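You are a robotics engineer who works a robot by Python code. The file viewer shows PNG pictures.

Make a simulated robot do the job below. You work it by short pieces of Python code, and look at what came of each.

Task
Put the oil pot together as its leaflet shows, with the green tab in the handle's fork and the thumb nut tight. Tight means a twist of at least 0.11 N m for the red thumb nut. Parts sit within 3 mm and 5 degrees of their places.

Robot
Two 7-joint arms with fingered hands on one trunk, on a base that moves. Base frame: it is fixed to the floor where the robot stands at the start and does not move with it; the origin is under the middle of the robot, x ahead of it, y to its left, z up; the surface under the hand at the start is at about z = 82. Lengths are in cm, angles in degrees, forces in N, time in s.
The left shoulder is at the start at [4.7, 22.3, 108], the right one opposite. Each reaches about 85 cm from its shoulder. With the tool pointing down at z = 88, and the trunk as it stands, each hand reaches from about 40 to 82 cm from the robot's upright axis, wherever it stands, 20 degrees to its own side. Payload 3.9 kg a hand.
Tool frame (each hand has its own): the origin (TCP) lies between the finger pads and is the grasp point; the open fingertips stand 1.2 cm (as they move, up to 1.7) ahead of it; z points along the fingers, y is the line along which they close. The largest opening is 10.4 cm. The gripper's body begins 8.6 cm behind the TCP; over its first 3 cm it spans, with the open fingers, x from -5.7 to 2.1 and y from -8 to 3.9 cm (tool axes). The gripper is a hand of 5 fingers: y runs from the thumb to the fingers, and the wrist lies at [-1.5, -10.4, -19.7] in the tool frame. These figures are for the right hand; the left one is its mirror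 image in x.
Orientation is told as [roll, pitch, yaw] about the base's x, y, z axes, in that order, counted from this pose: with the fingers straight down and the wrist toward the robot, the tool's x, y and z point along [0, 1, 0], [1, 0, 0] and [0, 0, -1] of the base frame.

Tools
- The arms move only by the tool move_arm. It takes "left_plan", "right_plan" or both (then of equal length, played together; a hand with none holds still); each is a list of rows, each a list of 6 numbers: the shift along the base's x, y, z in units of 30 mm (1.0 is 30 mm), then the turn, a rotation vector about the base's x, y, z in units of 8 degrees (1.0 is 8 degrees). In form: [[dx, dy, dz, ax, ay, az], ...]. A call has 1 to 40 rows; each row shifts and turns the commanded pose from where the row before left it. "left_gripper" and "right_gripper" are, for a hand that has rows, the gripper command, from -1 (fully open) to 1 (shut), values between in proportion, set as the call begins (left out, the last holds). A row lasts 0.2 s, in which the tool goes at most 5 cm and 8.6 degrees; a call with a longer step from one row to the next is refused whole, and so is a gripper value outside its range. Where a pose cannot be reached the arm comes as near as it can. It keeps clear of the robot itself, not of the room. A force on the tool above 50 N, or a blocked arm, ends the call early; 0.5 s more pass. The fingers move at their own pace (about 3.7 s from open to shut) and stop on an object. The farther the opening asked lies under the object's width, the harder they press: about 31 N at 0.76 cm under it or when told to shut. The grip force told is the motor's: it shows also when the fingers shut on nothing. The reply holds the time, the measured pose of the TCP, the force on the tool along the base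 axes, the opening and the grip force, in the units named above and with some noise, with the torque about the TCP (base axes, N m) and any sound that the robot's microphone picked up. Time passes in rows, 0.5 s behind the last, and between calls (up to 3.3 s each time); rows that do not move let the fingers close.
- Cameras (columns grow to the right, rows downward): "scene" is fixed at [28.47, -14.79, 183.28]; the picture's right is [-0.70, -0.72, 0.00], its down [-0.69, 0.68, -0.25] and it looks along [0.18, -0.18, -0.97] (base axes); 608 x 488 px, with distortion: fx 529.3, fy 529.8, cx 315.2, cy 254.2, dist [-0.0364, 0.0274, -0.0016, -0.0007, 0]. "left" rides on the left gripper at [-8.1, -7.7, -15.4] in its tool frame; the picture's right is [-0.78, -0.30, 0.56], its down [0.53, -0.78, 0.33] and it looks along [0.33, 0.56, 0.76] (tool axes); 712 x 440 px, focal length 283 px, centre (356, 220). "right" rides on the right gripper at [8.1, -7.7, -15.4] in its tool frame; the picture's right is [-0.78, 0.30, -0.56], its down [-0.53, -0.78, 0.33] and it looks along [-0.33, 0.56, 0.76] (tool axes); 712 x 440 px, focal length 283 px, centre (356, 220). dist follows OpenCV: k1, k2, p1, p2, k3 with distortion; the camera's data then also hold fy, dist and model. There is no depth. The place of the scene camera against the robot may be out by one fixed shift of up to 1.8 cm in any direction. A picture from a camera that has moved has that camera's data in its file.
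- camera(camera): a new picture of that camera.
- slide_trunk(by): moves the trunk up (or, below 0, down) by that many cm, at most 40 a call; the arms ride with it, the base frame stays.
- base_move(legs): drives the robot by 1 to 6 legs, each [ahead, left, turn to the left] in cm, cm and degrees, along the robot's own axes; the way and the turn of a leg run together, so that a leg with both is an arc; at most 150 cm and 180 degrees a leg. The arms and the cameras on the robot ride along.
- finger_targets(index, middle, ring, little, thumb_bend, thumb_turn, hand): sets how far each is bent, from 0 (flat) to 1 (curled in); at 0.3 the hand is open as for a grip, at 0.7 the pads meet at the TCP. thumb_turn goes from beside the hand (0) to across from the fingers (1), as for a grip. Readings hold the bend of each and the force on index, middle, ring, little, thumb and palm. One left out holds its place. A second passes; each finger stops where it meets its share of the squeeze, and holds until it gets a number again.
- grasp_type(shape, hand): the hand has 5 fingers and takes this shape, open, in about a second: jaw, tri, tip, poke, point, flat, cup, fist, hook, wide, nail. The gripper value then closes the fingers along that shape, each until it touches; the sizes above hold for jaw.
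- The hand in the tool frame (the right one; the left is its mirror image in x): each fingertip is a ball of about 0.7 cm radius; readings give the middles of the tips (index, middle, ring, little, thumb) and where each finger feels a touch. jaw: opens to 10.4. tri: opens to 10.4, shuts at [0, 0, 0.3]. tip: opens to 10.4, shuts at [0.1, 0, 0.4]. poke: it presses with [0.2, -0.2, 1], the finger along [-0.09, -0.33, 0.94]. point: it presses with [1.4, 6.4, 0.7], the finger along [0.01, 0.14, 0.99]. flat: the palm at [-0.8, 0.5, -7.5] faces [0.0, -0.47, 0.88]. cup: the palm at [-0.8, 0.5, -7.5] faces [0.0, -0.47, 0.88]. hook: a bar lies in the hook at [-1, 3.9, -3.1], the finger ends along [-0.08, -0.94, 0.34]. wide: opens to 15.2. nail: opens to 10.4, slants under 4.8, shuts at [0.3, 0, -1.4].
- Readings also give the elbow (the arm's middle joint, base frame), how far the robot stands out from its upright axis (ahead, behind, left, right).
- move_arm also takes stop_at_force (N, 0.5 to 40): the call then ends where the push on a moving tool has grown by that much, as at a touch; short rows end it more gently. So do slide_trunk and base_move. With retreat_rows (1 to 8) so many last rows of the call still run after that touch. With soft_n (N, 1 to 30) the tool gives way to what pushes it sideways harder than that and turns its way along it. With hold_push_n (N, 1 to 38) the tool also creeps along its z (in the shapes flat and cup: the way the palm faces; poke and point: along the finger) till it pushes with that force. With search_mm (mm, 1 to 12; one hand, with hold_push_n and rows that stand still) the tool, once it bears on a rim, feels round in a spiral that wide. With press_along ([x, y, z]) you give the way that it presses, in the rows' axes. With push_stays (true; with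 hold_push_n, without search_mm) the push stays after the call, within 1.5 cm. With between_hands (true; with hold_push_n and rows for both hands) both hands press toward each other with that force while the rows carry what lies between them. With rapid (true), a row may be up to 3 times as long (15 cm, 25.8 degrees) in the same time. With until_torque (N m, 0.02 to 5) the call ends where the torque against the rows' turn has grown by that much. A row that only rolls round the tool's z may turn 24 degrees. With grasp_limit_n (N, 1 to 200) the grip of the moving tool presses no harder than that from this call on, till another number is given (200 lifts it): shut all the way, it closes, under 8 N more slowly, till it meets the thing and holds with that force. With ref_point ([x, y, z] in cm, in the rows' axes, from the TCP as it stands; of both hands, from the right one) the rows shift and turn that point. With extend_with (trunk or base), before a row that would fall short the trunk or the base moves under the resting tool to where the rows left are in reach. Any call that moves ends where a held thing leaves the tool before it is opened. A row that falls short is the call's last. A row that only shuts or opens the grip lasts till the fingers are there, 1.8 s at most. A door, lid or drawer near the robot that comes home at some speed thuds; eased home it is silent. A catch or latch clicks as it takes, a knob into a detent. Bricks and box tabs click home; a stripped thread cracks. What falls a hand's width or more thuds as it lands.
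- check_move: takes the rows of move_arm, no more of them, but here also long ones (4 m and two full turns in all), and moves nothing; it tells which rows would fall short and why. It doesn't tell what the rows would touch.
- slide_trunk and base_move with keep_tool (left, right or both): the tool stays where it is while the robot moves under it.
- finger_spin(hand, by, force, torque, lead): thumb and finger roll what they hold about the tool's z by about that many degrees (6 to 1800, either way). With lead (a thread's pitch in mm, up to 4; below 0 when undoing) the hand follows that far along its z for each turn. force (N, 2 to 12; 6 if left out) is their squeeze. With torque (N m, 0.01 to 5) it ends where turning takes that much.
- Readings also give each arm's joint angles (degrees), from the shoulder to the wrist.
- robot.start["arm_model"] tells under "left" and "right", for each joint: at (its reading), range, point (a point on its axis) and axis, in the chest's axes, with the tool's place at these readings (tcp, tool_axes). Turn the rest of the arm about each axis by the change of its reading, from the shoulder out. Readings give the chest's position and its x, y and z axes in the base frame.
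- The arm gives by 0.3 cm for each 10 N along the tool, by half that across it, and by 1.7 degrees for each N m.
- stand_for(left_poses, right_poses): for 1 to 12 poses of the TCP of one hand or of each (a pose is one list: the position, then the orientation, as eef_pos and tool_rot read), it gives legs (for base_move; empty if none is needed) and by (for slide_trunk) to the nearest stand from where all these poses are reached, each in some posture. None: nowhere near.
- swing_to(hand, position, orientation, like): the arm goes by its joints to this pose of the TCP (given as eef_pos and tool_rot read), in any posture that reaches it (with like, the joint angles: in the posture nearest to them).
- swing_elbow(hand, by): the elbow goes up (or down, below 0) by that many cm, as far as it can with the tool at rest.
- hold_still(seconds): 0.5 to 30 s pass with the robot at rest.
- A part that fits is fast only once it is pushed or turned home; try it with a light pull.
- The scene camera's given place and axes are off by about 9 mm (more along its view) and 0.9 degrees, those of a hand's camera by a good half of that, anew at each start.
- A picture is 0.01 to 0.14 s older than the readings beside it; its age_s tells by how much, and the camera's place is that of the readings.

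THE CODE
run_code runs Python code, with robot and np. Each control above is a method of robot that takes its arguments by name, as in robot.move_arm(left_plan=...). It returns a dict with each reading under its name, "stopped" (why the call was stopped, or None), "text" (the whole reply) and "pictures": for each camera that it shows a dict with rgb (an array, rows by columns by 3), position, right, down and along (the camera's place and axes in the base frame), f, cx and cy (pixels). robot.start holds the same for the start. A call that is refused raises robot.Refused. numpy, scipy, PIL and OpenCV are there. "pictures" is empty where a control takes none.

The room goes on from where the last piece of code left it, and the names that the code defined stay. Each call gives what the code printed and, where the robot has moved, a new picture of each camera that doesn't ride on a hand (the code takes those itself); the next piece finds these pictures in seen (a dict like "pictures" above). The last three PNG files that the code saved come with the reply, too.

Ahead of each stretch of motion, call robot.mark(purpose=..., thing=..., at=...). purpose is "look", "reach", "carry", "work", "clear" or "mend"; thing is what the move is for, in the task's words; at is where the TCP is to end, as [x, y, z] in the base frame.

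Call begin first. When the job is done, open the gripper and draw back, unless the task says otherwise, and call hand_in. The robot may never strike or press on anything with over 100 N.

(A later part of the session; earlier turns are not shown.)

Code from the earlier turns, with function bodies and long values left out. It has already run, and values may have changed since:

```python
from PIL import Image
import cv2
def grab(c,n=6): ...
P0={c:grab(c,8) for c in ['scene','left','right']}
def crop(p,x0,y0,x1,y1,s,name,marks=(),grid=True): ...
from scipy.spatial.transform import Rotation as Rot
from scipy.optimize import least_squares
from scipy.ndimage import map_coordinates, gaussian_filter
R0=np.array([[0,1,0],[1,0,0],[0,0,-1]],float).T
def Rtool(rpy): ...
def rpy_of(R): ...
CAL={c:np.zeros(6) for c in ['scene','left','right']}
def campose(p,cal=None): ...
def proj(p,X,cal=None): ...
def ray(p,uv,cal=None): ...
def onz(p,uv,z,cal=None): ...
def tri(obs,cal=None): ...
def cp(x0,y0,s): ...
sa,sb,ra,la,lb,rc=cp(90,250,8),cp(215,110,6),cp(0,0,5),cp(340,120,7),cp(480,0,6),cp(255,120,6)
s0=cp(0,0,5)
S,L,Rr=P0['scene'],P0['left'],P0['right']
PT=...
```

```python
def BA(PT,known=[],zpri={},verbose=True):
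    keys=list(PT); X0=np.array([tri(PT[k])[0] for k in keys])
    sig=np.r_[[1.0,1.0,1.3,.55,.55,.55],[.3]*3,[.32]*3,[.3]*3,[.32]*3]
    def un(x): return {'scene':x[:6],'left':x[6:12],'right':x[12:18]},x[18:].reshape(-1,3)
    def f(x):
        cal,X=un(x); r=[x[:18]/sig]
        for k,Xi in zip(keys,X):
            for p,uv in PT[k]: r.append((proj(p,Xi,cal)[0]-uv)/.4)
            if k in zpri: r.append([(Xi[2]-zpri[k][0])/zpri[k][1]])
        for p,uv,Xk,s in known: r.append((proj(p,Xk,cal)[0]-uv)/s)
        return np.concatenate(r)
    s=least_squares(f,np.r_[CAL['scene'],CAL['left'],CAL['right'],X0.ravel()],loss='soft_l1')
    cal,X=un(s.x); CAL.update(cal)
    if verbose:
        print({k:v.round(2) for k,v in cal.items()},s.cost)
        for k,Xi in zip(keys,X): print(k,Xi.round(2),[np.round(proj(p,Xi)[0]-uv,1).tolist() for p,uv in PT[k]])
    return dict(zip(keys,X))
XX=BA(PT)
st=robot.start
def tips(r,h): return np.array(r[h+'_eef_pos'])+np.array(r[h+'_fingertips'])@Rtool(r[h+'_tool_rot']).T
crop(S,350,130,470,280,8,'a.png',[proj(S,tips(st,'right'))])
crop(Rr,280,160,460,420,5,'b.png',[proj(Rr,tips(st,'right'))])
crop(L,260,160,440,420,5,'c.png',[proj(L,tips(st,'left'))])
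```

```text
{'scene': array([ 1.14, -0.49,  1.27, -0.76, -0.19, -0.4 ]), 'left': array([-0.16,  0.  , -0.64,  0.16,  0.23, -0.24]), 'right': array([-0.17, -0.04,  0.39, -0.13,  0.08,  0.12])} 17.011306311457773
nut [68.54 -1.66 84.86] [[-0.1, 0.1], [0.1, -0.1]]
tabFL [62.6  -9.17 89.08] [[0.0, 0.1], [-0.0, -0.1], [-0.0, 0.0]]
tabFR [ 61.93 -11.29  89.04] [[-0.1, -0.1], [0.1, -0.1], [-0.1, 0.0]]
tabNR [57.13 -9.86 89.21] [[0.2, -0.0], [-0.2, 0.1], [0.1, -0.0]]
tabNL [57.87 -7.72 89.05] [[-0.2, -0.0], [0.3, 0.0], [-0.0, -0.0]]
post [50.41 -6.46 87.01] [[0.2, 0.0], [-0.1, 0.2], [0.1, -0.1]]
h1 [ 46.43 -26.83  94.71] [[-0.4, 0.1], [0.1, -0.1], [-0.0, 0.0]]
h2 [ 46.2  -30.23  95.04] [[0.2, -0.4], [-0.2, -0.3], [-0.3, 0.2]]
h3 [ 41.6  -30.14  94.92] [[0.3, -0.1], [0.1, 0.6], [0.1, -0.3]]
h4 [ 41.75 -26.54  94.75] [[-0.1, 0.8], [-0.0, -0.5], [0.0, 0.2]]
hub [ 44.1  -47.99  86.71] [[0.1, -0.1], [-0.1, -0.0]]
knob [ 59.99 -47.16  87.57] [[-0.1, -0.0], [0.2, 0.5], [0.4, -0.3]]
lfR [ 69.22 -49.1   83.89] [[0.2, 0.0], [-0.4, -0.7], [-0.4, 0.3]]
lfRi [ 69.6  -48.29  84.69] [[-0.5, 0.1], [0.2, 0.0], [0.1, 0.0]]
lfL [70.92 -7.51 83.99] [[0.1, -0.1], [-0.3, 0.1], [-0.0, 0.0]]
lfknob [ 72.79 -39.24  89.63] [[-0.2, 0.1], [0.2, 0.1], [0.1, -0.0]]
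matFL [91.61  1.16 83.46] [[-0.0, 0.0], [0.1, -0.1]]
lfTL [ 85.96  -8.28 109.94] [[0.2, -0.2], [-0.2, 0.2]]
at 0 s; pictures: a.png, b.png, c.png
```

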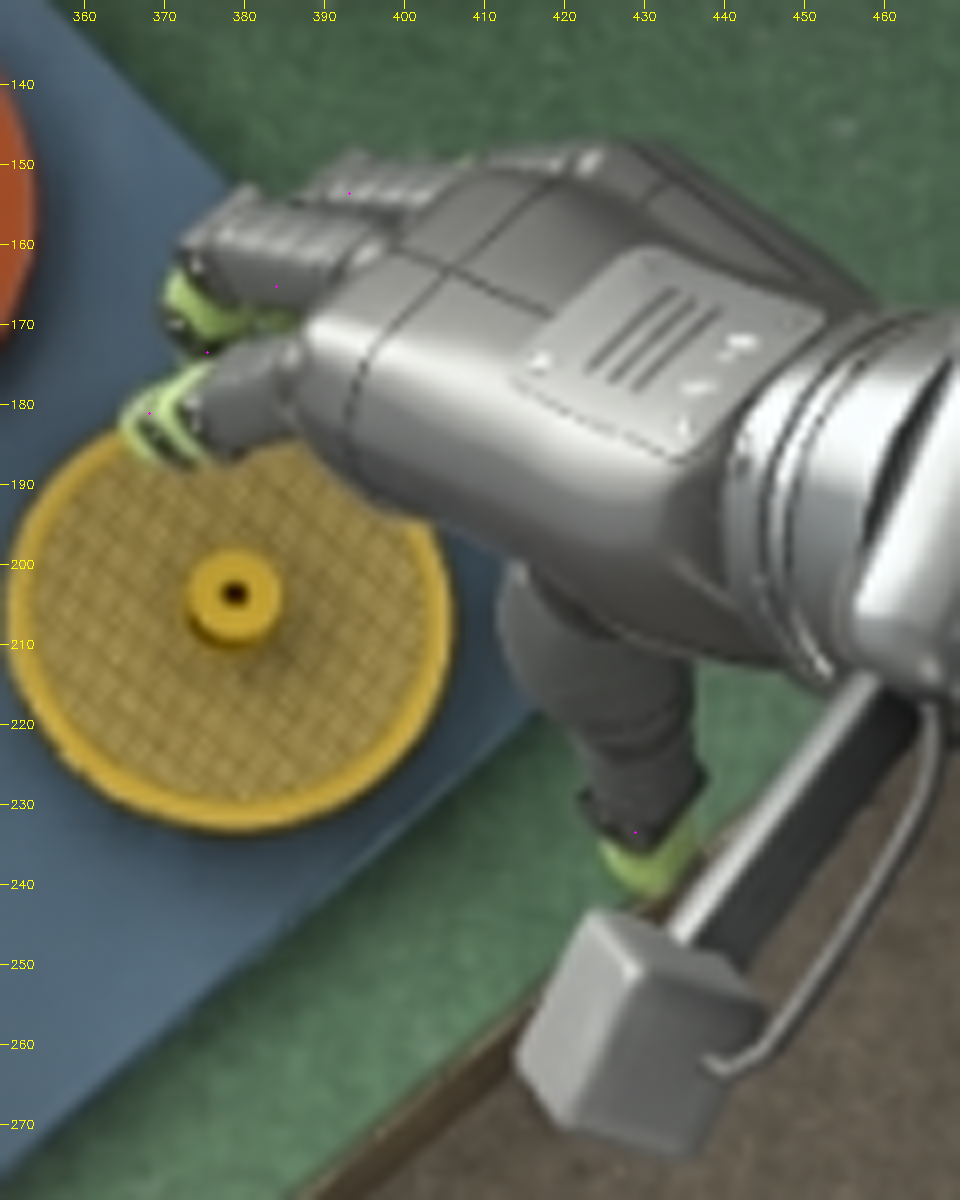

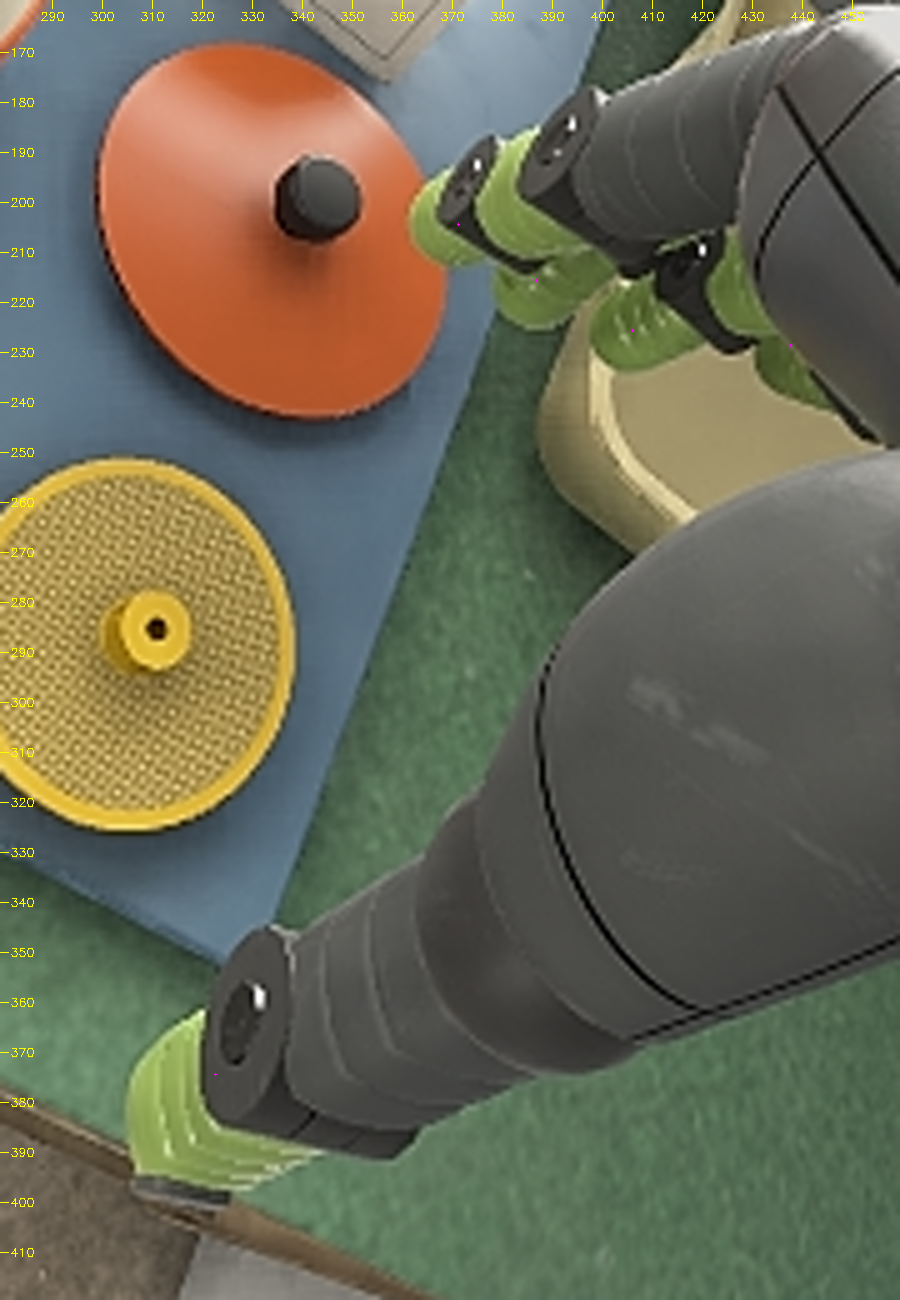

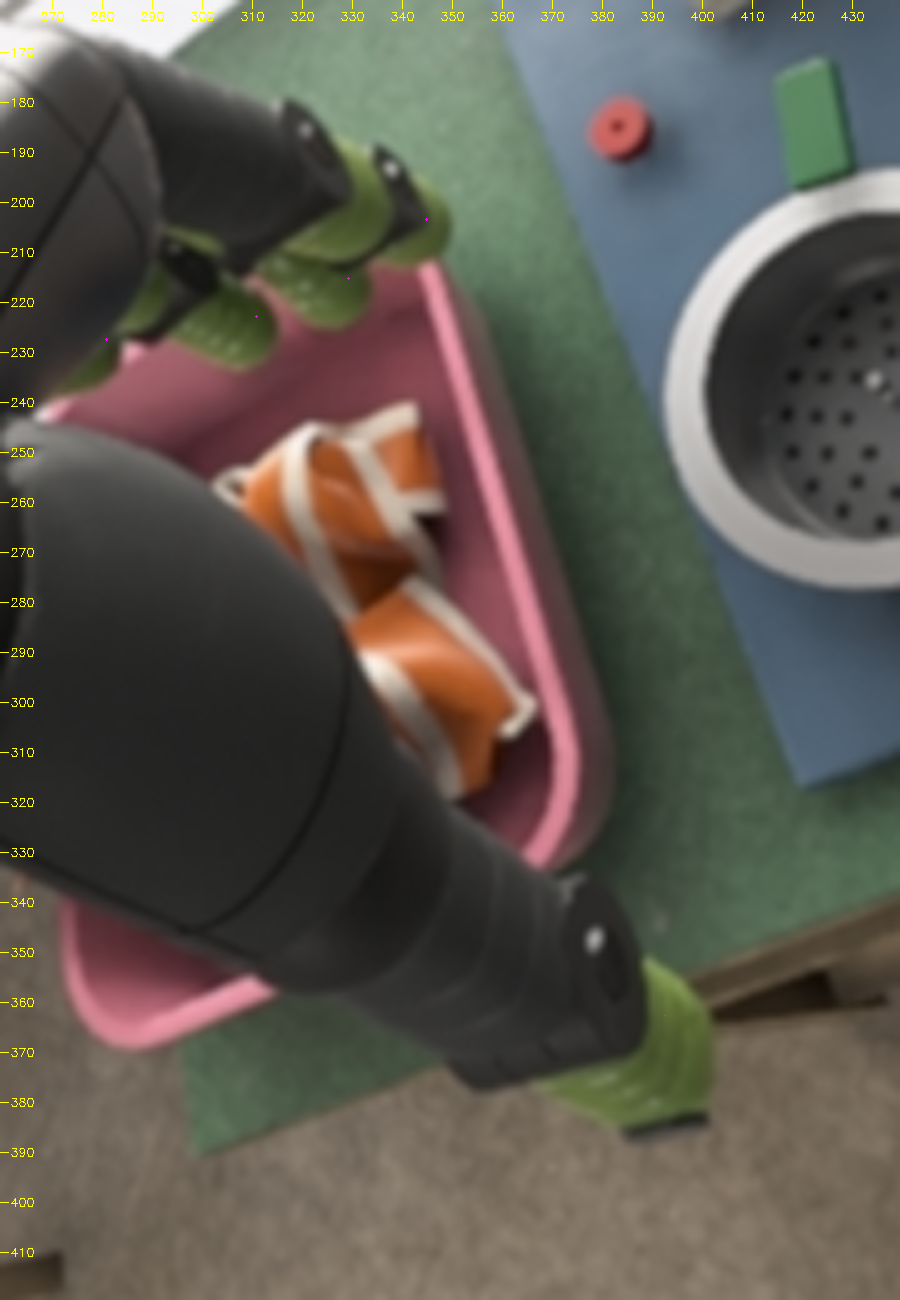

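```python
rb=cp(280,160,5); lc=cp(260,160,5)
tr,tl=tips(st,'right'),tips(st,'left')
nom=np.array([[0.6,5.85,0.32],[-1.1,5.88,0.43],[-2.77,5.95,0]])
def t2w(r,h,X): return np.array(r[h+'_eef_pos'])+np.atleast_2d(X)@Rtool(r[h+'_tool_rot']).T
M=np.array([-1,1,1])
KNOWN=[(Rr,rb(*u),t2w(st,'right',n)[0],1.0) for u,n in zip([(455,221),(539,286),(633,328)],nom)]+[(L,lc(*u),t2w(st,'left',n*M)[0],1.0) for u,n in zip([(408,224),(330,286),(236,326)],nom)]
XX=BA(PT,KNOWN)
def circ(c,n=72,a0=0,a1=360):
    a=np.radians(np.linspace(a0,a1,n,endpoint=False)); return np.c_[c[0]+c[3]*np.cos(a),c[1]+c[3]*np.sin(a),np.full(n,c[2])]
def edges(p,c,w=2.5,n=72,a0=0,a1=360,thr=6):
    im=p['rgb'].astype(float)
    U=proj(p,circ(c,n,a0,a1)); U2=proj(p,circ(c,n,a0+.5,a1+.5)); T=U2-U; T/=np.linalg.norm(T,axis=1)[:,None]; N=np.c_[T[:,1],-T[:,0]]
    out=[]; s=np.arange(-w-.5,w+.501,.1)
    for u,nn,tt in zip(U,N,T):
        if not(4<u[0]<im.shape[1]-5 and 4<u[1]<im.shape[0]-5): continue
        pr=0
        for o in(-.7,0,.7):
            q=u+s[:,None]*nn+o*tt
            pr=pr+np.stack([map_coordinates(im[...,k],[q[:,1],q[:,0]],order=1) for k in range(3)],1)/3
        g=np.linalg.norm(pr[10:]-pr[:-10],axis=1); g=gaussian_filter(g,3); i=g.argmax()
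        if 1<i<len(g)-2 and g[i]>thr: out.append(u+s[i+5]*nn)
    return np.array(out).reshape(-1,2)
def cres(p,E,c,cal=None):
    W=onz(p,E,c[2],cal); a=np.arctan2(W[:,1]-c[1],W[:,0]-c[0])
    f=lambda a:proj(p,np.c_[c[0]+c[3]*np.cos(a),c[1]+c[3]*np.sin(a),np.full(len(a),c[2])],cal)
    U=f(a);T=f(a+.01)-U;T/=np.linalg.norm(T,axis=1)[:,None]
    return (E-U)[:,0]*T[:,1]-(E-U)[:,1]*T[:,0]
def fitc(obs,c0,fix={}):
    fr=[i for i in range(4) if i not in fix]
    def mk(x):
        c=np.array(c0,float); c[fr]=x
        for i in fix:c[i]=fix[i]
        return c
    s=least_squares(lambda x:np.concatenate([cres(p,np.array(E),mk(x)) for p,E in obs if len(E)]),np.array(c0,float)[fr],loss='cauchy',f_scale=.4)
    return mk(s.x),np.median(abs(s.fun))
C={}
C['flo']=fitc([(S,[sa(458,670),sa(820,308),sa(1148,630),sa(870,990)]),(L,[la(368,840),la(700,515),la(975,780),la(640,1105)]),(Rr,[ra(520,320),ra(130,535),ra(300,40)])],[50,-6,88,7.4])[0]
C['fli']=fitc([(S,[sa(526,660),sa(820,372),sa(1078,635)]),(L,[la(425,820),la(680,575),la(902,780),la(645,1037)]),(Rr,[ra(433,300),ra(130,467),ra(250,72)])],[50,-6,88,6])[0]
C['poto']=fitc([(S,[sb(77,690),sb(330,454),sb(569,690),sb(320,922)]),(L,[lb(62,780),lb(520,440),lb(809,630),lb(350,978)]),(Rr,[ra(815,560),ra(1050,376),ra(1466,715),ra(1230,910)])],[53,-28,95,6.7])[0]
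C['lid']=fitc([(S,[sb(402,280),sb(620,74),sb(837,275),sb(620,477)]),(L,[lb(594,420),lb(1110,105),lb(1371,260),lb(860,583)]),(Rr,[rc(268,465),rc(430,290),rc(687,585),rc(525,742)])],[60,-47,84,7])[0]
C['disc']=fitc([(S,[sb(812,580),sb(985,744),sb(1149,590)]),(L,[lb(1255,690),lb(1380,520),lb(1380,838)]),(Rr,[rc(95,1005),rc(300,789),rc(504,1020),rc(300,1237)])],[44,-48,84,5.5])[0]
for k in C:
    print(k,C[k].round(2))
    for it in range(2): c,e=fitc([(p,edges(p,C[k],1.3)) for p in (S,L,Rr)],C[k]); C[k]=c
    print('  ',c.round(2),e)
```

```text
{'scene': array([ 1.  , -0.5 ,  1.95, -0.68, -0.08, -0.44]), 'left': array([ 0.06, -0.1 , -0.38,  0.23,  0.31, -0.33]), 'right': array([-0.16, -0.09,  0.59, -0.12,  0.13,  0.06])} 18.06728916047466
nut [68.35 -2.04 85.03] [[-0.1, 0.1], [0.1, -0.1]]
tabFL [62.46 -9.47 89.23] [[0.0, 0.1], [-0.0, -0.1], [-0.0, 0.0]]
tabFR [ 61.8  -11.56  89.2 ] [[-0.1, -0.1], [0.1, -0.1], [-0.1, 0.0]]
tabNR [ 57.05 -10.15  89.35] [[0.2, 0.0], [-0.2, 0.1], [0.1, -0.0]]
tabNL [57.78 -8.02 89.19] [[-0.2, -0.0], [0.3, 0.0], [-0.0, -0.0]]
post [50.39 -6.79 87.17] [[0.2, 0.0], [-0.1, 0.3], [0.1, -0.1]]
h1 [ 46.47 -26.96  94.78] [[-0.4, 0.1], [0.1, -0.1], [-0.0, 0.1]]
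h2 [ 46.25 -30.34  95.11] [[0.2, -0.4], [-0.2, -0.3], [-0.4, 0.2]]
h3 [ 41.69 -30.25  94.98] [[0.3, -0.1], [0.1, 0.6], [0.1, -0.3]]
h4 [ 41.83 -26.68  94.81] [[-0.1, 0.8], [-0.0, -0.5], [0.0, 0.2]]
hub [ 44.16 -47.97  86.91] [[0.1, -0.1], [-0.1, -0.0]]
knob [ 59.91 -47.13  87.78] [[-0.1, -0.0], [0.2, 0.5], [0.4, -0.3]]
lfR [ 69.05 -49.05  84.15] [[0.2, 0.0], [-0.4, -0.7], [-0.4, 0.3]]
lfRi [ 69.42 -48.25  84.95] [[-0.5, 0.1], [0.2, 0.0], [0.1, 0.0]]
lfL [70.69 -7.83 84.2 ] [[0.1, -0.1], [-0.3, 0.1], [-0.0, 0.0]]
lfknob [ 72.59 -39.26  89.82] [[-0.2, 0.1], [0.2, 0.1], [0.1, -0.1]]
matFL [91.18  0.76 83.67] [[-0.0, 0.0], [0.0, -0.0]]
lfTL [ 85.62  -8.53 109.89] [[0.2, -0.2], [-0.3, 0.2]]
flo [50.31 -6.85 88.67  7.6 ]
   [50.32 -6.83 88.62  7.56] 0.10722947569016729
fli [50.38 -6.86 88.58  6.05]
   [50.37 -6.84 88.54  6.05] 0.21001077634552173
poto [ 53.33 -28.95  95.24   6.96]
   [ 53.38 -28.93  95.15   6.92] 0.24956705124638429
lid [ 59.99 -47.18  84.94   7.17]
   [ 59.98 -47.2   84.94   7.11] 0.11212693709387846
disc [ 44.21 -48.03  85.38   5.38]
   [ 44.22 -48.07  85.32   5.37] 0.19367581895144823
at 0 s; pictures: none, as the robot has not moved
```

```python
def ledges(p,A,B,w=2.5,n=14,thr=6):
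    im=p['rgb'].astype(float); A=np.array(A,float);B=np.array(B,float)
    tt=(B-A)/np.linalg.norm(B-A); nn=np.array([tt[1],-tt[0]]); out=[]; s=np.arange(-w-.5,w+.501,.1)
    for k in np.linspace(0,1,n):
        u=A+(B-A)*k; pr=0
        for o in(-2,-1,0,1,2):
            q=u+s[:,None]*nn+o*tt
            pr=pr+np.stack([map_coordinates(im[...,k],[q[:,1],q[:,0]],order=1) for k in range(3)],1)/5
        g=np.linalg.norm(pr[10:]-pr[:-10],axis=1); g=gaussian_filter(g,3); i=g.argmax()
        if 1<i<len(g)-2 and g[i]>thr: out.append(u+s[i+5]*nn)
    return np.array(out)
LN={'matL':[(S,ledges(S,(36,214),(143,353))),(L,ledges(L,la(75,135),la(340,790))),(L,ledges(L,la(440,1050),la(555,1355),n=6))],
'matR':[(S,ledges(S,(262,40),(376,151))),(Rr,ledges(Rr,rc(905,170),rc(845,335),n=6)),(Rr,ledges(Rr,rc(740,630),rc(485,1330))),(L,ledges(L,lb(1170,10),lb(1370,90),n=6))]}
CI={k:[(p,edges(p,C[k],1.2,n=36)) for p in (S,L,Rr)] for k in ['flo','fli','lid','disc']}
def BA2(PT,CI,LN,known,level=[],zm=(82.3,.6),onmat=['matFL'],zpri={},verbose=True):
    keys=list(PT); X0=np.array([tri(PT[k])[0] for k in keys]); ck=list(CI); lk=list(LN)
    l0=[]
    for k in lk:
        W=onz(LN[k][0][0],LN[k][0][1],83); l0+=list(np.polyfit(W[:,0]-60,W[:,1],1))
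    sig=np.r_[[.9,.9,1.2,.55,.55,.55],[.27,.27,.45],[.32]*3,[.27,.27,.45],[.32]*3]
    n1=18+3*len(keys); n2=n1+4*len(ck)
    def un(x): return {'scene':x[:6],'left':x[6:12],'right':x[12:18]},dict(zip(keys,x[18:n1].reshape(-1,3))),dict(zip(ck,x[n1:n2].reshape(-1,4))),dict(zip(lk,x[n2:-1].reshape(-1,2))),x[-1]
    def f(x):
        cal,X,Cc,Ll,z=un(x); r=[x[:18]/sig,[(z-zm[0])/zm[1]]]
        for k in keys:
            for p,uv in PT[k]: r.append((proj(p,X[k],cal)[0]-uv)/p.get('sig',.4))
        for k in onmat: r.append([(X[k][2]-z)/.05])
        for k in zpri: r.append([((X[k] if k in X else Cc[k])[2]-zpri[k][0])/zpri[k][1]])
        for g in level:
            zz=np.array([X[k][2] for k in g]); r.append((zz-zz.mean())/.05)
        for p,uv,Xk,s in known: r.append((proj(p,Xk,cal)[0]-uv)/s)
        for k in ck:
            for p,E in CI[k]:
                if len(E): r.append(cres(p,E,Cc[k],cal)/(p.get('sig',.4)*1.5))
        for k in lk:
            for p,E in LN[k]:
                W=onz(p,E,z,cal); g=lambda x:proj(p,np.c_[x,np.polyval(Ll[k],x-60),np.full(len(x),z)],cal)
                U=g(W[:,0]);T=g(W[:,0]+.1)-U;T/=np.linalg.norm(T,axis=1)[:,None]
                r.append(((E-U)[:,0]*T[:,1]-(E-U)[:,1]*T[:,0])/.7)
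        return np.concatenate(r)
    s=least_squares(f,np.r_[CAL['scene'],CAL['left'],CAL['right'],X0.ravel(),np.ravel([C[k] for k in ck]),l0,83],loss='soft_l1',max_nfev=40)
    cal,X,Cc,Ll,z=un(s.x); CAL.update(cal); C.update(Cc)
    if verbose:
        print({k:v.round(2) for k,v in cal.items()},s.cost,'zmat',z)
        for k in keys: print(k,X[k].round(2),[np.round(proj(p,X[k])[0]-uv,1).tolist() for p,uv in PT[k]])
        for k in ck: print(k,Cc[k].round(2),[np.median(abs(cres(p,E,Cc[k]))).round(2) for p,E in CI[k] if len(E)])
    return X
LEV=[['tabFL','tabFR','tabNR','tabNL'],['h1','h2','h3','h4'],['lfL','lfR']]
XX=BA2(PT,CI,LN,KNOWN,LEV)
crop(Rr,180,0,480,180,5,'a.png')
```

```text
{'scene': array([ 0.63, -0.34,  1.4 , -0.43,  0.03, -0.65]), 'left': array([ 0.03, -0.12, -0.07,  0.21,  0.3 , -0.41]), 'right': array([-0.11, -0.07,  1.02, -0.09,  0.14, -0.1 ])} 44.069502104088855 zmat 82.72556569459299
nut [68.99 -1.75 84.27] [[-0.1, 0.1], [0.1, -0.1]]
tabFL [63.12 -9.26 88.35] [[0.0, 0.1], [0.1, 0.0], [0.1, -0.1]]
tabFR [ 62.44 -11.4   88.34] [[-0.0, -0.0], [0.3, -0.0], [-0.0, -0.1]]
tabNR [57.67 -9.92 88.37] [[-0.1, 0.1], [-0.1, 0.4], [0.2, 0.1]]
tabNL [58.34 -7.83 88.34] [[-0.1, -0.0], [0.6, 0.1], [0.0, -0.2]]
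post [50.86 -6.57 86.24] [[0.1, 0.1], [0.1, 0.5], [0.2, -0.2]]
h1 [ 46.92 -27.05  94.05] [[-0.3, 0.2], [0.5, -0.1], [-0.0, -0.2]]
h2 [ 46.8 -30.5  94.1] [[0.1, -0.4], [-0.5, 0.1], [0.0, 0.6]]
h3 [ 42.11 -30.4   94.07] [[0.1, 0.0], [0.0, 0.9], [0.3, -0.2]]
h4 [ 42.22 -26.76  94.04] [[-0.2, 0.9], [0.2, -0.4], [-0.0, -0.1]]
hub [ 44.75 -48.55  85.68] [[-0.0, 0.0], [0.0, 0.0]]
knob [ 60.75 -47.6   86.75] [[-0.1, 0.1], [0.2, 0.4], [0.6, -0.2]]
lfR [ 69.99 -49.49  83.19] [[0.2, 0.2], [-0.4, -1.0], [-0.2, 0.2]]
lfRi [ 70.44 -48.72  83.86] [[-0.5, 0.2], [0.1, -0.0], [0.2, 0.1]]
lfL [71.5  -7.58 83.2 ] [[0.1, -0.1], [-0.2, 0.2], [0.1, 0.0]]
lfknob [ 73.58 -39.52  88.89] [[-0.2, 0.2], [0.1, 0.1], [0.3, -0.0]]
matFL [92.24  1.16 82.73] [[-0.0, -0.0], [0.1, 0.1]]
lfTL [ 86.55  -8.18 109.42] [[0.3, -0.4], [-0.8, 0.4]]
flo [50.78 -6.63 87.74  7.67] [np.float64(0.16), np.float64(0.16), np.float64(0.1)]
fli [50.84 -6.63 87.62  6.13] [np.float64(0.13), np.float64(0.25), np.float64(0.23)]
lid [ 60.83 -47.68  83.83   7.25] [np.float64(0.06), np.float64(0.12), np.float64(0.1)]
disc [ 44.76 -48.59  84.22   5.47] [np.float64(0.18), np.float64(0.13), np.float64(0.13)]
at 0 s; pictures: a.png
```

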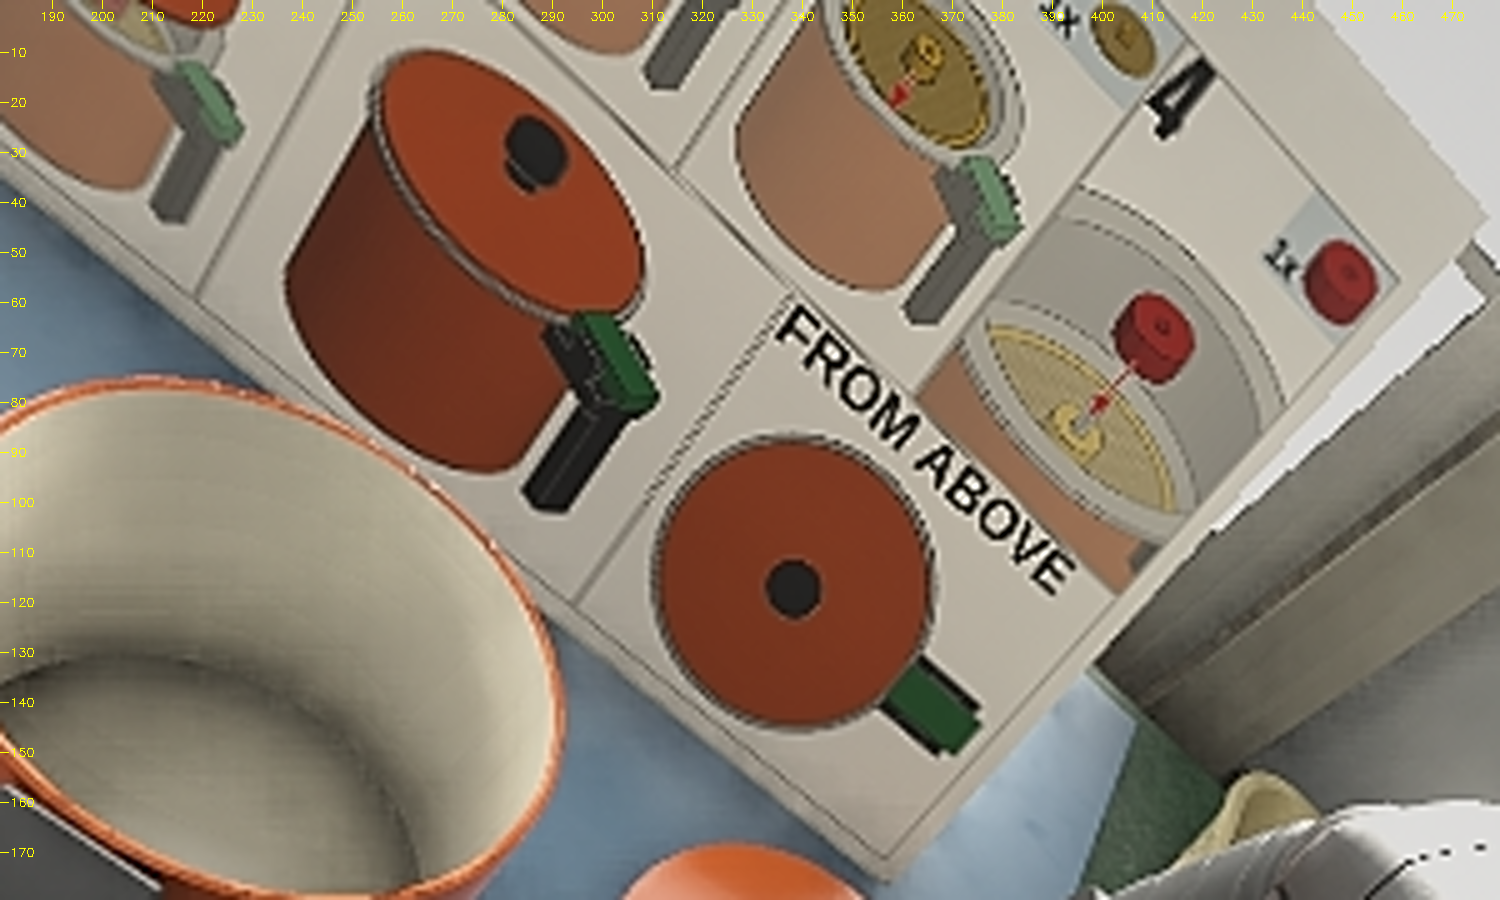

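```python
LAST=dict(robot.start)
def rows_to(p0,R0_,wps,step=3.0,astep=7.0):
    rows=[];p=np.array(p0,float);R=R0_
    for w in wps:
        q=np.array(w[0],float); Rq=R if w[1] is None else Rtool(w[1])
        rv=np.degrees(Rot.from_matrix(Rq@R.T).as_rotvec())
        st_=w[2] if len(w)>2 else step
        n=max(1,int(np.ceil(max(np.linalg.norm(q-p)/st_,np.linalg.norm(rv)/astep))))
        rows+=[list(np.r_[(q-p)/n/3,rv/n/8])]*n; p=q;R=Rq
    return [[float(v) for v in r] for r in rows]
def plan(h,wps,**k): return rows_to(LAST[h+'_eef_pos'],Rtool(LAST[h+'_tool_rot']),wps,**k)
def chk(h,wps):
    r=robot.check_move(**{h+'_plan':plan(h,wps,step=12,astep=22)}); return r['text']
for h,ys in (('left',[20,45,70,90]),('right',[80,100,120,145])):
    for y in ys:
        w=[([50.8,-6.6,99],[0,0,y]),([50.8,-6.6,85.2],None),([50.8,-6.6,99.5],None),([52.4,-18,99.5],[0,0,y-82]),([54,-29,99.5],[0,0,y-165]),([54,-29,92],None)]
        print(h,y,len(plan(h,w,step=12,astep=22)),chk(h,w))
```

```text
left 20 16 left hand would fall short: row 13, 14, 15, 16 (row 13: joint 2 at its end (1 is at the shoulder); short by 1.0 cm and 7.0 degrees; no clear posture reaches the last pose from here; it does with the base 14.1 cm ahead and -14.1 to the left; with extend_with the robot looks for a place from which the rows are in reach)
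left fingertips at the last pose, as now bent (base frame): [[48.9, -31.7, 91.8], [49.8, -33.2, 91.7], [50.7, -34.6, 92.1], [51.8, -35.7, 94.0], [58.8, -25.5, 91.9]]
left 45 16 left hand would fall short: row 14, 15, 16 (row 14: joint 2 at its end (1 is at the shoulder); short by 1.8 cm and 13.0 degrees; no clear posture reaches the last pose from here; it does with the base 20.0 cm ahead and 0.0 to the left; with extend_with the robot looks for a place from which the rows are in reach)
left fingertips at the last pose, as now bent (base frame): [[50.6, -33.6, 91.8], [52.0, -34.5, 91.7], [53.4, -35.5, 92.1], [54.9, -36.0, 94.0], [57.0, -23.8, 91.9]]
left 70 17 left hand would fall short: row 16, 17 (row 16: joint 2 at its end (1 is at the shoulder); short by 2.8 cm and 21.0 degrees; no clear posture reaches the last pose from here; it does with the base 10.0 cm ahead and 0.0 to the left; it does with the tool turned by [-3.0, -30.0, 0.0] degrees about the base axes; with extend_with the robot looks for a place from which the rows are in reach)
left fingertips at the last pose, as now bent (base frame): [[52.9, -34.6, 91.8], [54.6, -34.9, 91.7], [56.3, -35.1, 92.1], [57.8, -34.9, 94.0], [54.5, -23.0, 91.9]]
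left 90 18 left hand would fall short: row 5, 6, 9, 10, 11, 12, 17, 18 (row 5: the arm would meet the robot's body; short by 1.8 cm and 7.0 degrees; no clear posture reaches the last pose from here; it does with the base 10.0 cm ahead and 0.0 to the left; it does with the tool turned by [-7.0, -13.0, 0.0] degrees about the base axes; with extend_with the robot looks for a place from which the rows are in reach)
left fingertips at the last pose, as now bent (base frame): [[54.9, -34.6, 91.8], [56.6, -34.3, 91.7], [58.2, -34.0, 92.1], [59.6, -33.3, 94.0], [52.5, -23.2, 91.9]]
right 80 17 right hand would fall short: row 3, 4, 5, 6, 7, 8, 9, 10 (row 3: joint 7 at its end (1 is at the shoulder); short by 7.1 cm and 14.0 degrees; another posture of the arm reaches the last pose; with extend_with the robot looks for a place from which the rows are in reach)
right fingertips at the last pose, as now bent (base frame): [[55.1, -34.6, 91.9], [53.4, -34.9, 91.8], [51.7, -35.0, 92.2], [50.2, -35.0, 94.1], [53.5, -23.0, 92.0]]
right 100 18 right hand would fall short: row 2, 3, 4, 5, 6, 7, 8, 9, 10, 11, 12 (row 2: joint 7 at its end (1 is at the shoulder); short by 0.8 cm and 2.0 degrees; another posture of the arm reaches the last pose; with extend_with the robot looks for a place from which the rows are in reach)
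right fingertips at the last pose, as now bent (base frame): [[57.0, -33.9, 91.9], [55.5, -34.7, 91.8], [54.0, -35.5, 92.2], [52.5, -35.9, 94.1], [51.5, -23.6, 92.0]]
right 120 19 right hand would fall short: row 2, 3, 4, 5, 6, 7, 8, 9, 10, 11, 12, 13, 14 (row 2: joint 7 at its end (1 is at the shoulder); short by 2.2 cm and 7.0 degrees; another posture of the arm reaches the last pose; with extend_with the robot looks for a place from which the rows are in reach)
right fingertips at the last pose, as now bent (base frame): [[58.5, -32.6, 91.9], [57.4, -33.9, 91.8], [56.2, -35.1, 92.2], [55.0, -36.0, 94.1], [49.8, -24.7, 92.0]]
right 145 20 right hand would fall short: row 2, 3, 4, 5, 6, 7, 8, 9, 10, 11, 12, 13, 14, 15, 16 (row 2: joint 7 at its end (1 is at the shoulder); short by 3.1 cm and 12.0 degrees; another posture of the arm reaches the last pose; with extend_with the robot looks for a place from which the rows are in reach)
right fingertips at the last pose, as now bent (base frame): [[59.6, -30.4, 91.9], [59.1, -32.0, 91.8], [58.6, -33.6, 92.2], [57.9, -34.9, 94.1], [48.4, -26.9, 92.0]]
at 0 s; pictures: scene
```

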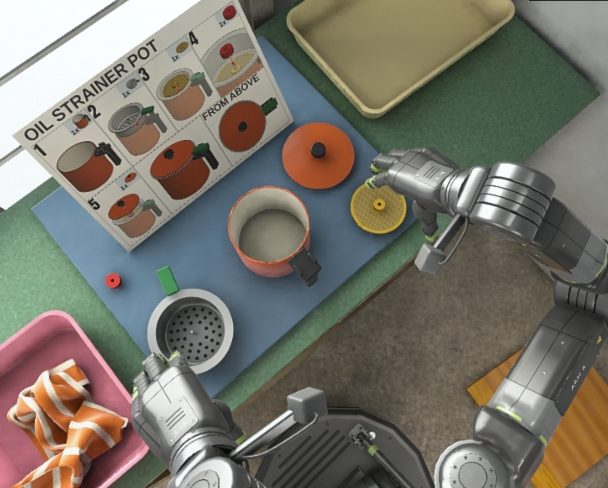

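```python
for z in (0,45,75): print('wood',z,onz(S,[(468,388),(519,349),(545,470),(607,462)],z).round(0).tolist())
print('counter',onz(S,[(600,92),(420,262),(235,405),(150,485)],82.3).round(0).tolist())
for z in (20,30):print('base',z,onz(S,[(330,408),(380,417),(410,445),(430,475),(265,465)],z).round(0).tolist())
print(tri([(S,np.array([370.5,435.5])),(L,np.array([642,426]))]))
for y in (30,45,60):
    lp=[[50.8,-6.6,85.2,0,0,y],[50.8,-6.6,99.5,0,0,y],[54,-29,99.5,0,0,y-165],[54,-29,92,0,0,y-165],[69,-1.8,83.5,0,0,-20],[54,-29,92.5,0,0,-60]]
    rp=[[44.8,-48.6,85,0,0,20],[54,-29,98,0,0,30],[54,-29,91,0,0,30],[60.8,-47.6,86,0,0,20]]
    r=robot.stand_for(left_poses=lp,right_poses=rp); print(y,r['text'])
AM=robot.start['arm_model']
def FK(h,q):
    m=AM[h]; T=np.eye(4); pts=[]
    for i in range(7):
        a=np.array(m['axis'][i]);p=np.array(m['point'][i]); pts.append((T@np.r_[p,1])[:3])
        R=Rot.from_rotvec(a/np.linalg.norm(a)*np.radians(q[i]-m['at'][i])).as_matrix(); Ti=np.eye(4);Ti[:3,:3]=R;Ti[:3,3]=p-R@p; T=T@Ti
    return (T@np.r_[m['tcp'],1])[:3],T[:3,:3]@np.array(m['tool_axes']).T,np.array(pts)
CP=np.array(st['chest position']);CA=np.array(st['chest axes']).T
def IK(h,pos,rpy,q0,shift=(0,0,0)):
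    rg=np.array(AM[h]['range']); pc=CA.T@(np.array(pos)-CP-shift); Rc=CA.T@Rtool(rpy)
    def f(q):
        p,R,_=FK(h,q); return np.r_[p-pc,Rot.from_matrix(R@Rc.T).as_rotvec()*30,(q-q0)*.002,.05*((q-rg.mean(1))/(np.ptp(rg,axis=1)/2))**5]
    s=least_squares(f,np.clip(q0,rg[:,0]+.1,rg[:,1]-.1),bounds=(rg[:,0],rg[:,1])); return s.x,np.linalg.norm(s.fun[:6])
print(CP+CA@FK('left',st['left_joint angles'])[0])
for sh in (0,-10,-18):
  for y in (40,60):
    q=np.array(st['left_joint angles']); print('shift',sh,'yaw',y)
    for pos,yy in [([44,-6,108],y/2),([50.8,-6.6,99],y),([50.8,-6.6,85.2],y),([50.8,-6.6,99],y-30),([52,-18,99.5],y-90),([53,-24,99.5],y-130),([54,-29,99.5],y-165),([54,-29,92],y-165),([60,-15,100],-60),([69,-1.8,83.5],-20)]:
        q,e=IK('left',pos,[0,0,yy],q,(0,sh,0)); print('   ',pos,yy,q.round(0),round(e,2))
```

```text
wood 0 [[-7.0, -53.0, 0.0], [-11.0, -75.0, 0.0], [-43.0, -52.0, 0.0], [-55.0, -69.0, 0.0]]
wood 45 [[1.0, -44.0, 45.0], [-1.0, -61.0, 45.0], [-25.0, -43.0, 45.0], [-35.0, -56.0, 45.0]]
wood 75 [[7.0, -38.0, 75.0], [5.0, -51.0, 75.0], [-13.0, -37.0, 75.0], [-21.0, -47.0, 75.0]]
counter [[30.0, -102.0, 82.0], [31.0, -47.0, 82.0], [36.0, -3.0, 82.0], [36.0, 17.0, 82.0]]
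base 20 [[21.0, -15.0, 20.0], [9.0, -24.0, 20.0], [-3.0, -25.0, 20.0], [-12.0, -23.0, 20.0], [22.0, 9.0, 20.0]]
base 30 [[21.0, -15.0, 30.0], [10.0, -24.0, 30.0], [-1.0, -24.0, 30.0], [-10.0, -23.0, 30.0], [23.0, 8.0, 30.0]]
(array([  8.88527424, -18.404904  ,  32.54237901]), [array([ 0.3, -0.8]), array([-0.6,  0.7])])
30 legs: [[7.5, -22.5, 0.0], [0.0, 0.0, -15.0]]
by: 10.0
45 legs: [[7.5, -22.5, 0.0], [0.0, 0.0, -15.0]]
by: 10.0
60 legs: [[7.5, -22.5, 0.0]]
by: 0.0
[ 36.44834961  -5.5789951  118.6252096 ]
shift 0 yaw 40
    [44, -6, 108] 20.0 [138.   3. -97.  93.  95. -95. 106.] 0.0
    [50.8, -6.6, 99] 40 [ 128.   -7. -108.   77.   92.  -96.  118.] 0.0
    [50.8, -6.6, 85.2] 40 [ 114.   -9. -116.   80.   82.  -88.  128.] 0.0
    [50.8, -6.6, 99] 10 [ 127.    3. -104.   91.   82.  -81.   97.] 0.0
    [52, -18, 99.5] -50 [113.  -2. -91.  72.  89. -60.  28.] 0.0
    [53, -24, 99.5] -90 [107. -23. -79.  26. 112. -73. -42.] 0.01
    [54, -29, 99.5] -125 [109. -23. -90.  26. 134. -78. -75.] 8.1
    [54, -29, 92] -125 [101. -23. -90.  28. 128. -74. -77.] 7.56
    [60, -15, 100] -60 [ 116.   -6. -103.   47.  120.  -56.  -11.] 0.0
    [69, -1.8, 83.5] -20 [ 107.    1. -124.   52.   98.  -38.   36.] 0.0
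shift 0 yaw 60
    [44, -6, 108] 30.0 [139.  -1. -99.  89.  98. -99. 113.] 0.0
    [50.8, -6.6, 99] 60 [ 127.  -14. -111.   65.  100. -104.  129.] 0.0
    [50.8, -6.6, 85.2] 60 [ 113.  -15. -118.   69.   92.  -95.  138.] 0.0
    [50.8, -6.6, 99] 30 [ 128.   -4. -107.   82.   89.  -90.  111.] 0.0
    [52, -18, 99.5] -30 [120.  -5. -98.  74.  85. -63.  55.] 0.0
    [53, -24, 99.5] -70 [108. -15. -83.  46.  99. -63.  -8.] 0.0
    [54, -29, 99.5] -105 [109. -23. -90.  28. 129. -69. -56.] 5.29
    [54, -29, 92] -105 [101. -23. -90.  29. 123. -65. -58.] 4.74
    [60, -15, 100] -60 [ 115.   -5. -100.   47.  116.  -57.  -10.] 0.0
    [69, -1.8, 83.5] -20 [ 105.    3. -119.   52.   92.  -41.   36.] 0.0
shift -10 yaw 40
    [44, -6, 108] 20.0 [138.  20. -97. 107.  93. -96. 103.] 0.0
    [50.8, -6.6, 99] 40 [ 128.   10. -108.   95.   87.  -95.  118.] 0.0
    [50.8, -6.6, 85.2] 40 [ 115.    8. -116.   98.   75.  -87.  130.] 0.0
    [50.8, -6.6, 99] 10 [ 128.   20. -106.  104.   79.  -80.   94.] 0.0
    [52, -18, 99.5] -50 [114.  16. -91.  88.  90. -60.  26.] 0.0
    [53, -24, 99.5] -90 [103.  -0. -77.  58. 108. -73. -32.] 0.0
    [54, -29, 99.5] -125 [109. -23. -89.  14. 133. -92. -83.] 2.95
    [54, -29, 92] -125 [101. -23. -90.  16. 129. -88. -86.] 2.28
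    [60, -15, 100] -60 [ 117.   12. -103.   64.  118.  -54.  -12.] 0.0
    [69, -1.8, 83.5] -20 [ 107.   17. -120.   63.   92.  -37.   32.] 0.0
shift -10 yaw 60
    [44, -6, 108] 30.0 [140.  17. -99. 104.  96. -99. 111.] 0.0
    [50.8, -6.6, 99] 60 [ 130.    4. -112.   85.   97. -101.  131.] 0.0
    [50.8, -6.6, 85.2] 60 [ 116.    1. -119.   88.   88.  -92.  142.] 0.0
    [50.8, -6.6, 99] 30 [ 131.   13. -110.   99.   86.  -88.  111.] 0.0
    [52, -18, 99.5] -30 [ 122.   12. -100.   91.   84.  -61.   55.] 0.0
    [53, -24, 99.5] -70 [108.   4. -85.  69. 101. -62.  -4.] 0.0
    [54, -29, 99.5] -105 [108. -23. -78.  15. 119. -85. -65.] 0.05
    [54, -29, 92] -105 [ 99. -17. -82.  28. 116. -77. -62.] 0.0
    [60, -15, 100] -60 [109.  12. -87.  64. 103. -63.  -8.] 0.0
    [69, -1.8, 83.5] -20 [ 97.  20. -99.  63.  76. -48.  30.] 0.0
shift -18 yaw 40
    [44, -6, 108] 20.0 [138.  34. -97. 115.  90. -96.  97.] 0.0
    [50.8, -6.6, 99] 40 [ 128.   24. -107.  104.   82.  -96.  114.] 0.0
    [50.8, -6.6, 85.2] 40 [ 114.   22. -116.  107.   68.  -88.  126.] 0.0
    [50.8, -6.6, 99] 10 [ 127.   35. -105.  112.   76.  -81.   88.] 0.0
    [52, -18, 99.5] -50 [113.  28. -90.  96.  92. -61.  21.] 0.0
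    [53, -24, 99.5] -90 [103.  13. -77.  70. 110. -74. -33.] 0.0
    [54, -29, 99.5] -125 [ 106.  -17.  -73.   15.  116. -101.  -85.] 0.02
    [54, -29, 92] -125 [ 98. -11. -75.  28. 114. -93. -83.] 0.0
    [60, -15, 100] -60 [102.  23. -74.  71.  95. -71. -11.] 0.0
    [69, -1.8, 83.5] -20 [ 88.  30. -82.  66.  70. -54.  19.] 0.0
shift -18 yaw 60
    [44, -6, 108] 30.0 [ 140.   31. -100.  113.   93. -100.  106.] 0.0
    [50.8, -6.6, 99] 60 [ 130.   17. -112.   96.   92. -101.  129.] 0.0
    [50.8, -6.6, 85.2] 60 [ 116.   15. -119.   99.   81.  -92.  140.] 0.0
    [50.8, -6.6, 99] 30 [ 131.   27. -110.  107.   81.  -88.  107.] 0.0
    [52, -18, 99.5] -30 [ 121.   26. -100.  100.   84.  -61.   50.] 0.0
    [53, -24, 99.5] -70 [108.  18. -85.  80. 103. -63.  -7.] 0.0
    [54, -29, 99.5] -105 [103.  -2. -76.  47. 115. -83. -54.] 0.0
    [54, -29, 92] -105 [ 96.   0. -78.  52. 112. -77. -56.] 0.0
    [60, -15, 100] -60 [105.  24. -80.  71. 100. -68. -12.] 0.0
    [69, -1.8, 83.5] -20 [ 92.  30. -89.  66.  75. -51.  20.] 0.0
at 0 s; pictures: scene
```

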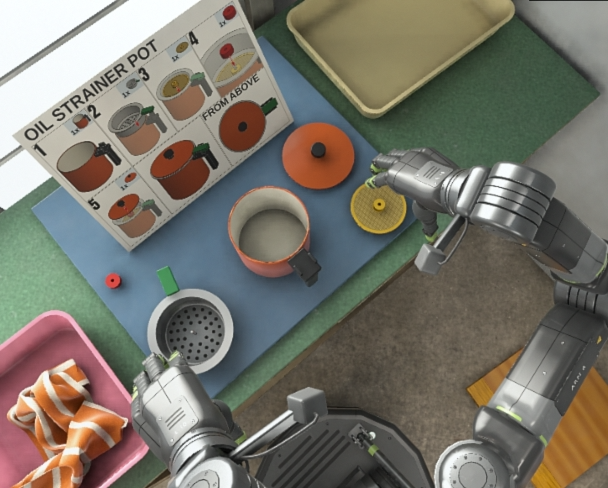

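```python
crop(S,230,270,608,488,4,'a.png')
def IK2(h,pos,rpy,q0,b):
    Rz=Rot.from_euler('z',-b[2],degrees=True).as_matrix()
    return IK(h,Rz@(np.array(pos)-[b[0],b[1],0]),[rpy[0],rpy[1],rpy[2]-b[2]],q0)
for b in [(4,-8,-12),(3,-8,-18),(6,-9,0)]:
    y=55
    q=np.array(st['left_joint angles']); print('base',b,'yaw',y)
    for pos,yy in [([50.8,-6.6,99],y),([50.8,-6.6,85.2],y),([52,-18,99.5],y-90),([53,-24,99.5],y-130),([54,-29,99.5],y-165),([54,-29,92],y-165),([60,-15,100],-60),([69,-1.8,83.5],-20)]:
        q,e=IK2('left',pos,[0,0,yy],q,b); print('   ',pos,yy,q.round(0),round(e,2))
    q=np.array(st['right_joint angles'])
    for pos,yy in [([44.8,-48.6,99],0),([44.8,-48.6,85],0),([54,-29,99],10),([54,-29,91],10),([60.8,-47.6,86],0)]:
        q,e=IK2('right',pos,[0,0,yy],q,b); print('  R',pos,yy,q.round(0),round(e,2))
```

```text
base (4, -8, -12) yaw 55
    [50.8, -6.6, 99] 55 [ 135.   16. -114.  104.  101. -102.  143.] 0.0
    [50.8, -6.6, 85.2] 55 [ 121.   13. -122.  107.   89.  -92.  154.] 0.0
    [52, -18, 99.5] -35 [ 128.   25. -105.  107.   83.  -61.   65.] 0.0
    [53, -24, 99.5] -75 [113.  20. -91.  89. 100. -58.   7.] 0.0
    [54, -29, 99.5] -110 [104.   4. -79.  57. 115. -76. -44.] 0.0
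    [54, -29, 92] -110 [ 97.   6. -82.  62. 111. -70. -45.] 0.0
    [60, -15, 100] -60 [107.  31. -83.  89.  91. -66.  11.] 0.0
    [69, -1.8, 83.5] -20 [ 92.  43. -90.  89.  60. -59.  47.] 0.0
  R [44.8, -48.6, 99] 0 [  67.   62.  -29.  114. -109.   93. -154.] 0.0
  R [44.8, -48.6, 85] 0 [  46.   68.  -35.  118. -120.   70. -151.] 0.0
  R [54, -29, 99] 10 [  82.   31.  -49.  105. -121.   96. -143.] 0.0
  R [54, -29, 91] 10 [  74.   34.  -55.  109. -127.   87. -142.] 0.0
  R [60.8, -47.6, 86] 0 [  72.   44.  -53.   83. -123.   70. -161.] 0.0
base (3, -8, -18) yaw 55
    [50.8, -6.6, 99] 55 [ 136.   23. -116.  107.  101. -103.  144.] 0.0
    [50.8, -6.6, 85.2] 55 [ 121.   20. -124.  111.   88.  -94.  156.] 0.0
    [52, -18, 99.5] -35 [ 130.   32. -108.  111.   82.  -63.   66.] 0.0
    [53, -24, 99.5] -75 [115.  28. -94.  93. 100. -57.   9.] 0.0
    [54, -29, 99.5] -110 [105.  13. -81.  64. 116. -75. -41.] 0.0
    [54, -29, 92] -110 [ 98.  15. -83.  67. 112. -68. -43.] 0.0
    [60, -15, 100] -60 [109.  40. -85.  93.  91. -66.  13.] 0.0
    [69, -1.8, 83.5] -20 [ 93.  51. -91.  93.  60. -58.  49.] 0.0
  R [44.8, -48.6, 99] 0 [  73.   51.  -36.  108. -113.   94. -157.] 0.0
  R [44.8, -48.6, 85] 0 [  55.   56.  -42.  111. -123.   74. -156.] 0.0
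  R [54, -29, 99] 10 [  85.   22.  -53.   97. -122.   93. -147.] 0.0
  R [54, -29, 91] 10 [  77.   26.  -58.  100. -127.   85. -146.] 0.0
  R [60.8, -47.6, 86] 0 [  77.   33.  -57.   73. -123.   69. -165.] 0.0
base (6, -9, 0) yaw 55
    [50.8, -6.6, 99] 55 [ 134.    5. -110.   98.  101. -100.  138.] 0.0
    [50.8, -6.6, 85.2] 55 [ 120.    1. -119.  102.   89.  -91.  150.] 0.0
    [52, -18, 99.5] -35 [ 125.   13. -100.  102.   84.  -60.   60.] 0.0
    [53, -24, 99.5] -75 [110.   7. -86.  82. 101. -60.   1.] 0.0
    [54, -29, 99.5] -110 [104. -12. -75.  46. 114. -80. -50.] 0.0
    [54, -29, 92] -110 [ 97. -10. -79.  51. 111. -74. -51.] 0.0
    [60, -15, 100] -60 [106.  17. -81.  82.  92. -66.   6.] 0.0
    [69, -1.8, 83.5] -20 [ 91.  27. -88.  82.  61. -58.  42.] 0.0
  R [44.8, -48.6, 99] 0 [  63.   99.  -36.  126.  -93.   71. -147.] 0.0
  R [44.8, -48.6, 85] 0 [  52.  101.  -57.  130. -117.   47. -135.] 0.0
  R [54, -29, 99] 10 [  91.   54.  -60.  120. -111.   90. -130.] 0.0
  R [54, -29, 91] 10 [  82.   57.  -66.  124. -121.   81. -127.] 0.0
  R [60.8, -47.6, 86] 0 [  76.   71.  -67.  100. -115.   62. -148.] 0.0
at 0 s; pictures: a.png
```

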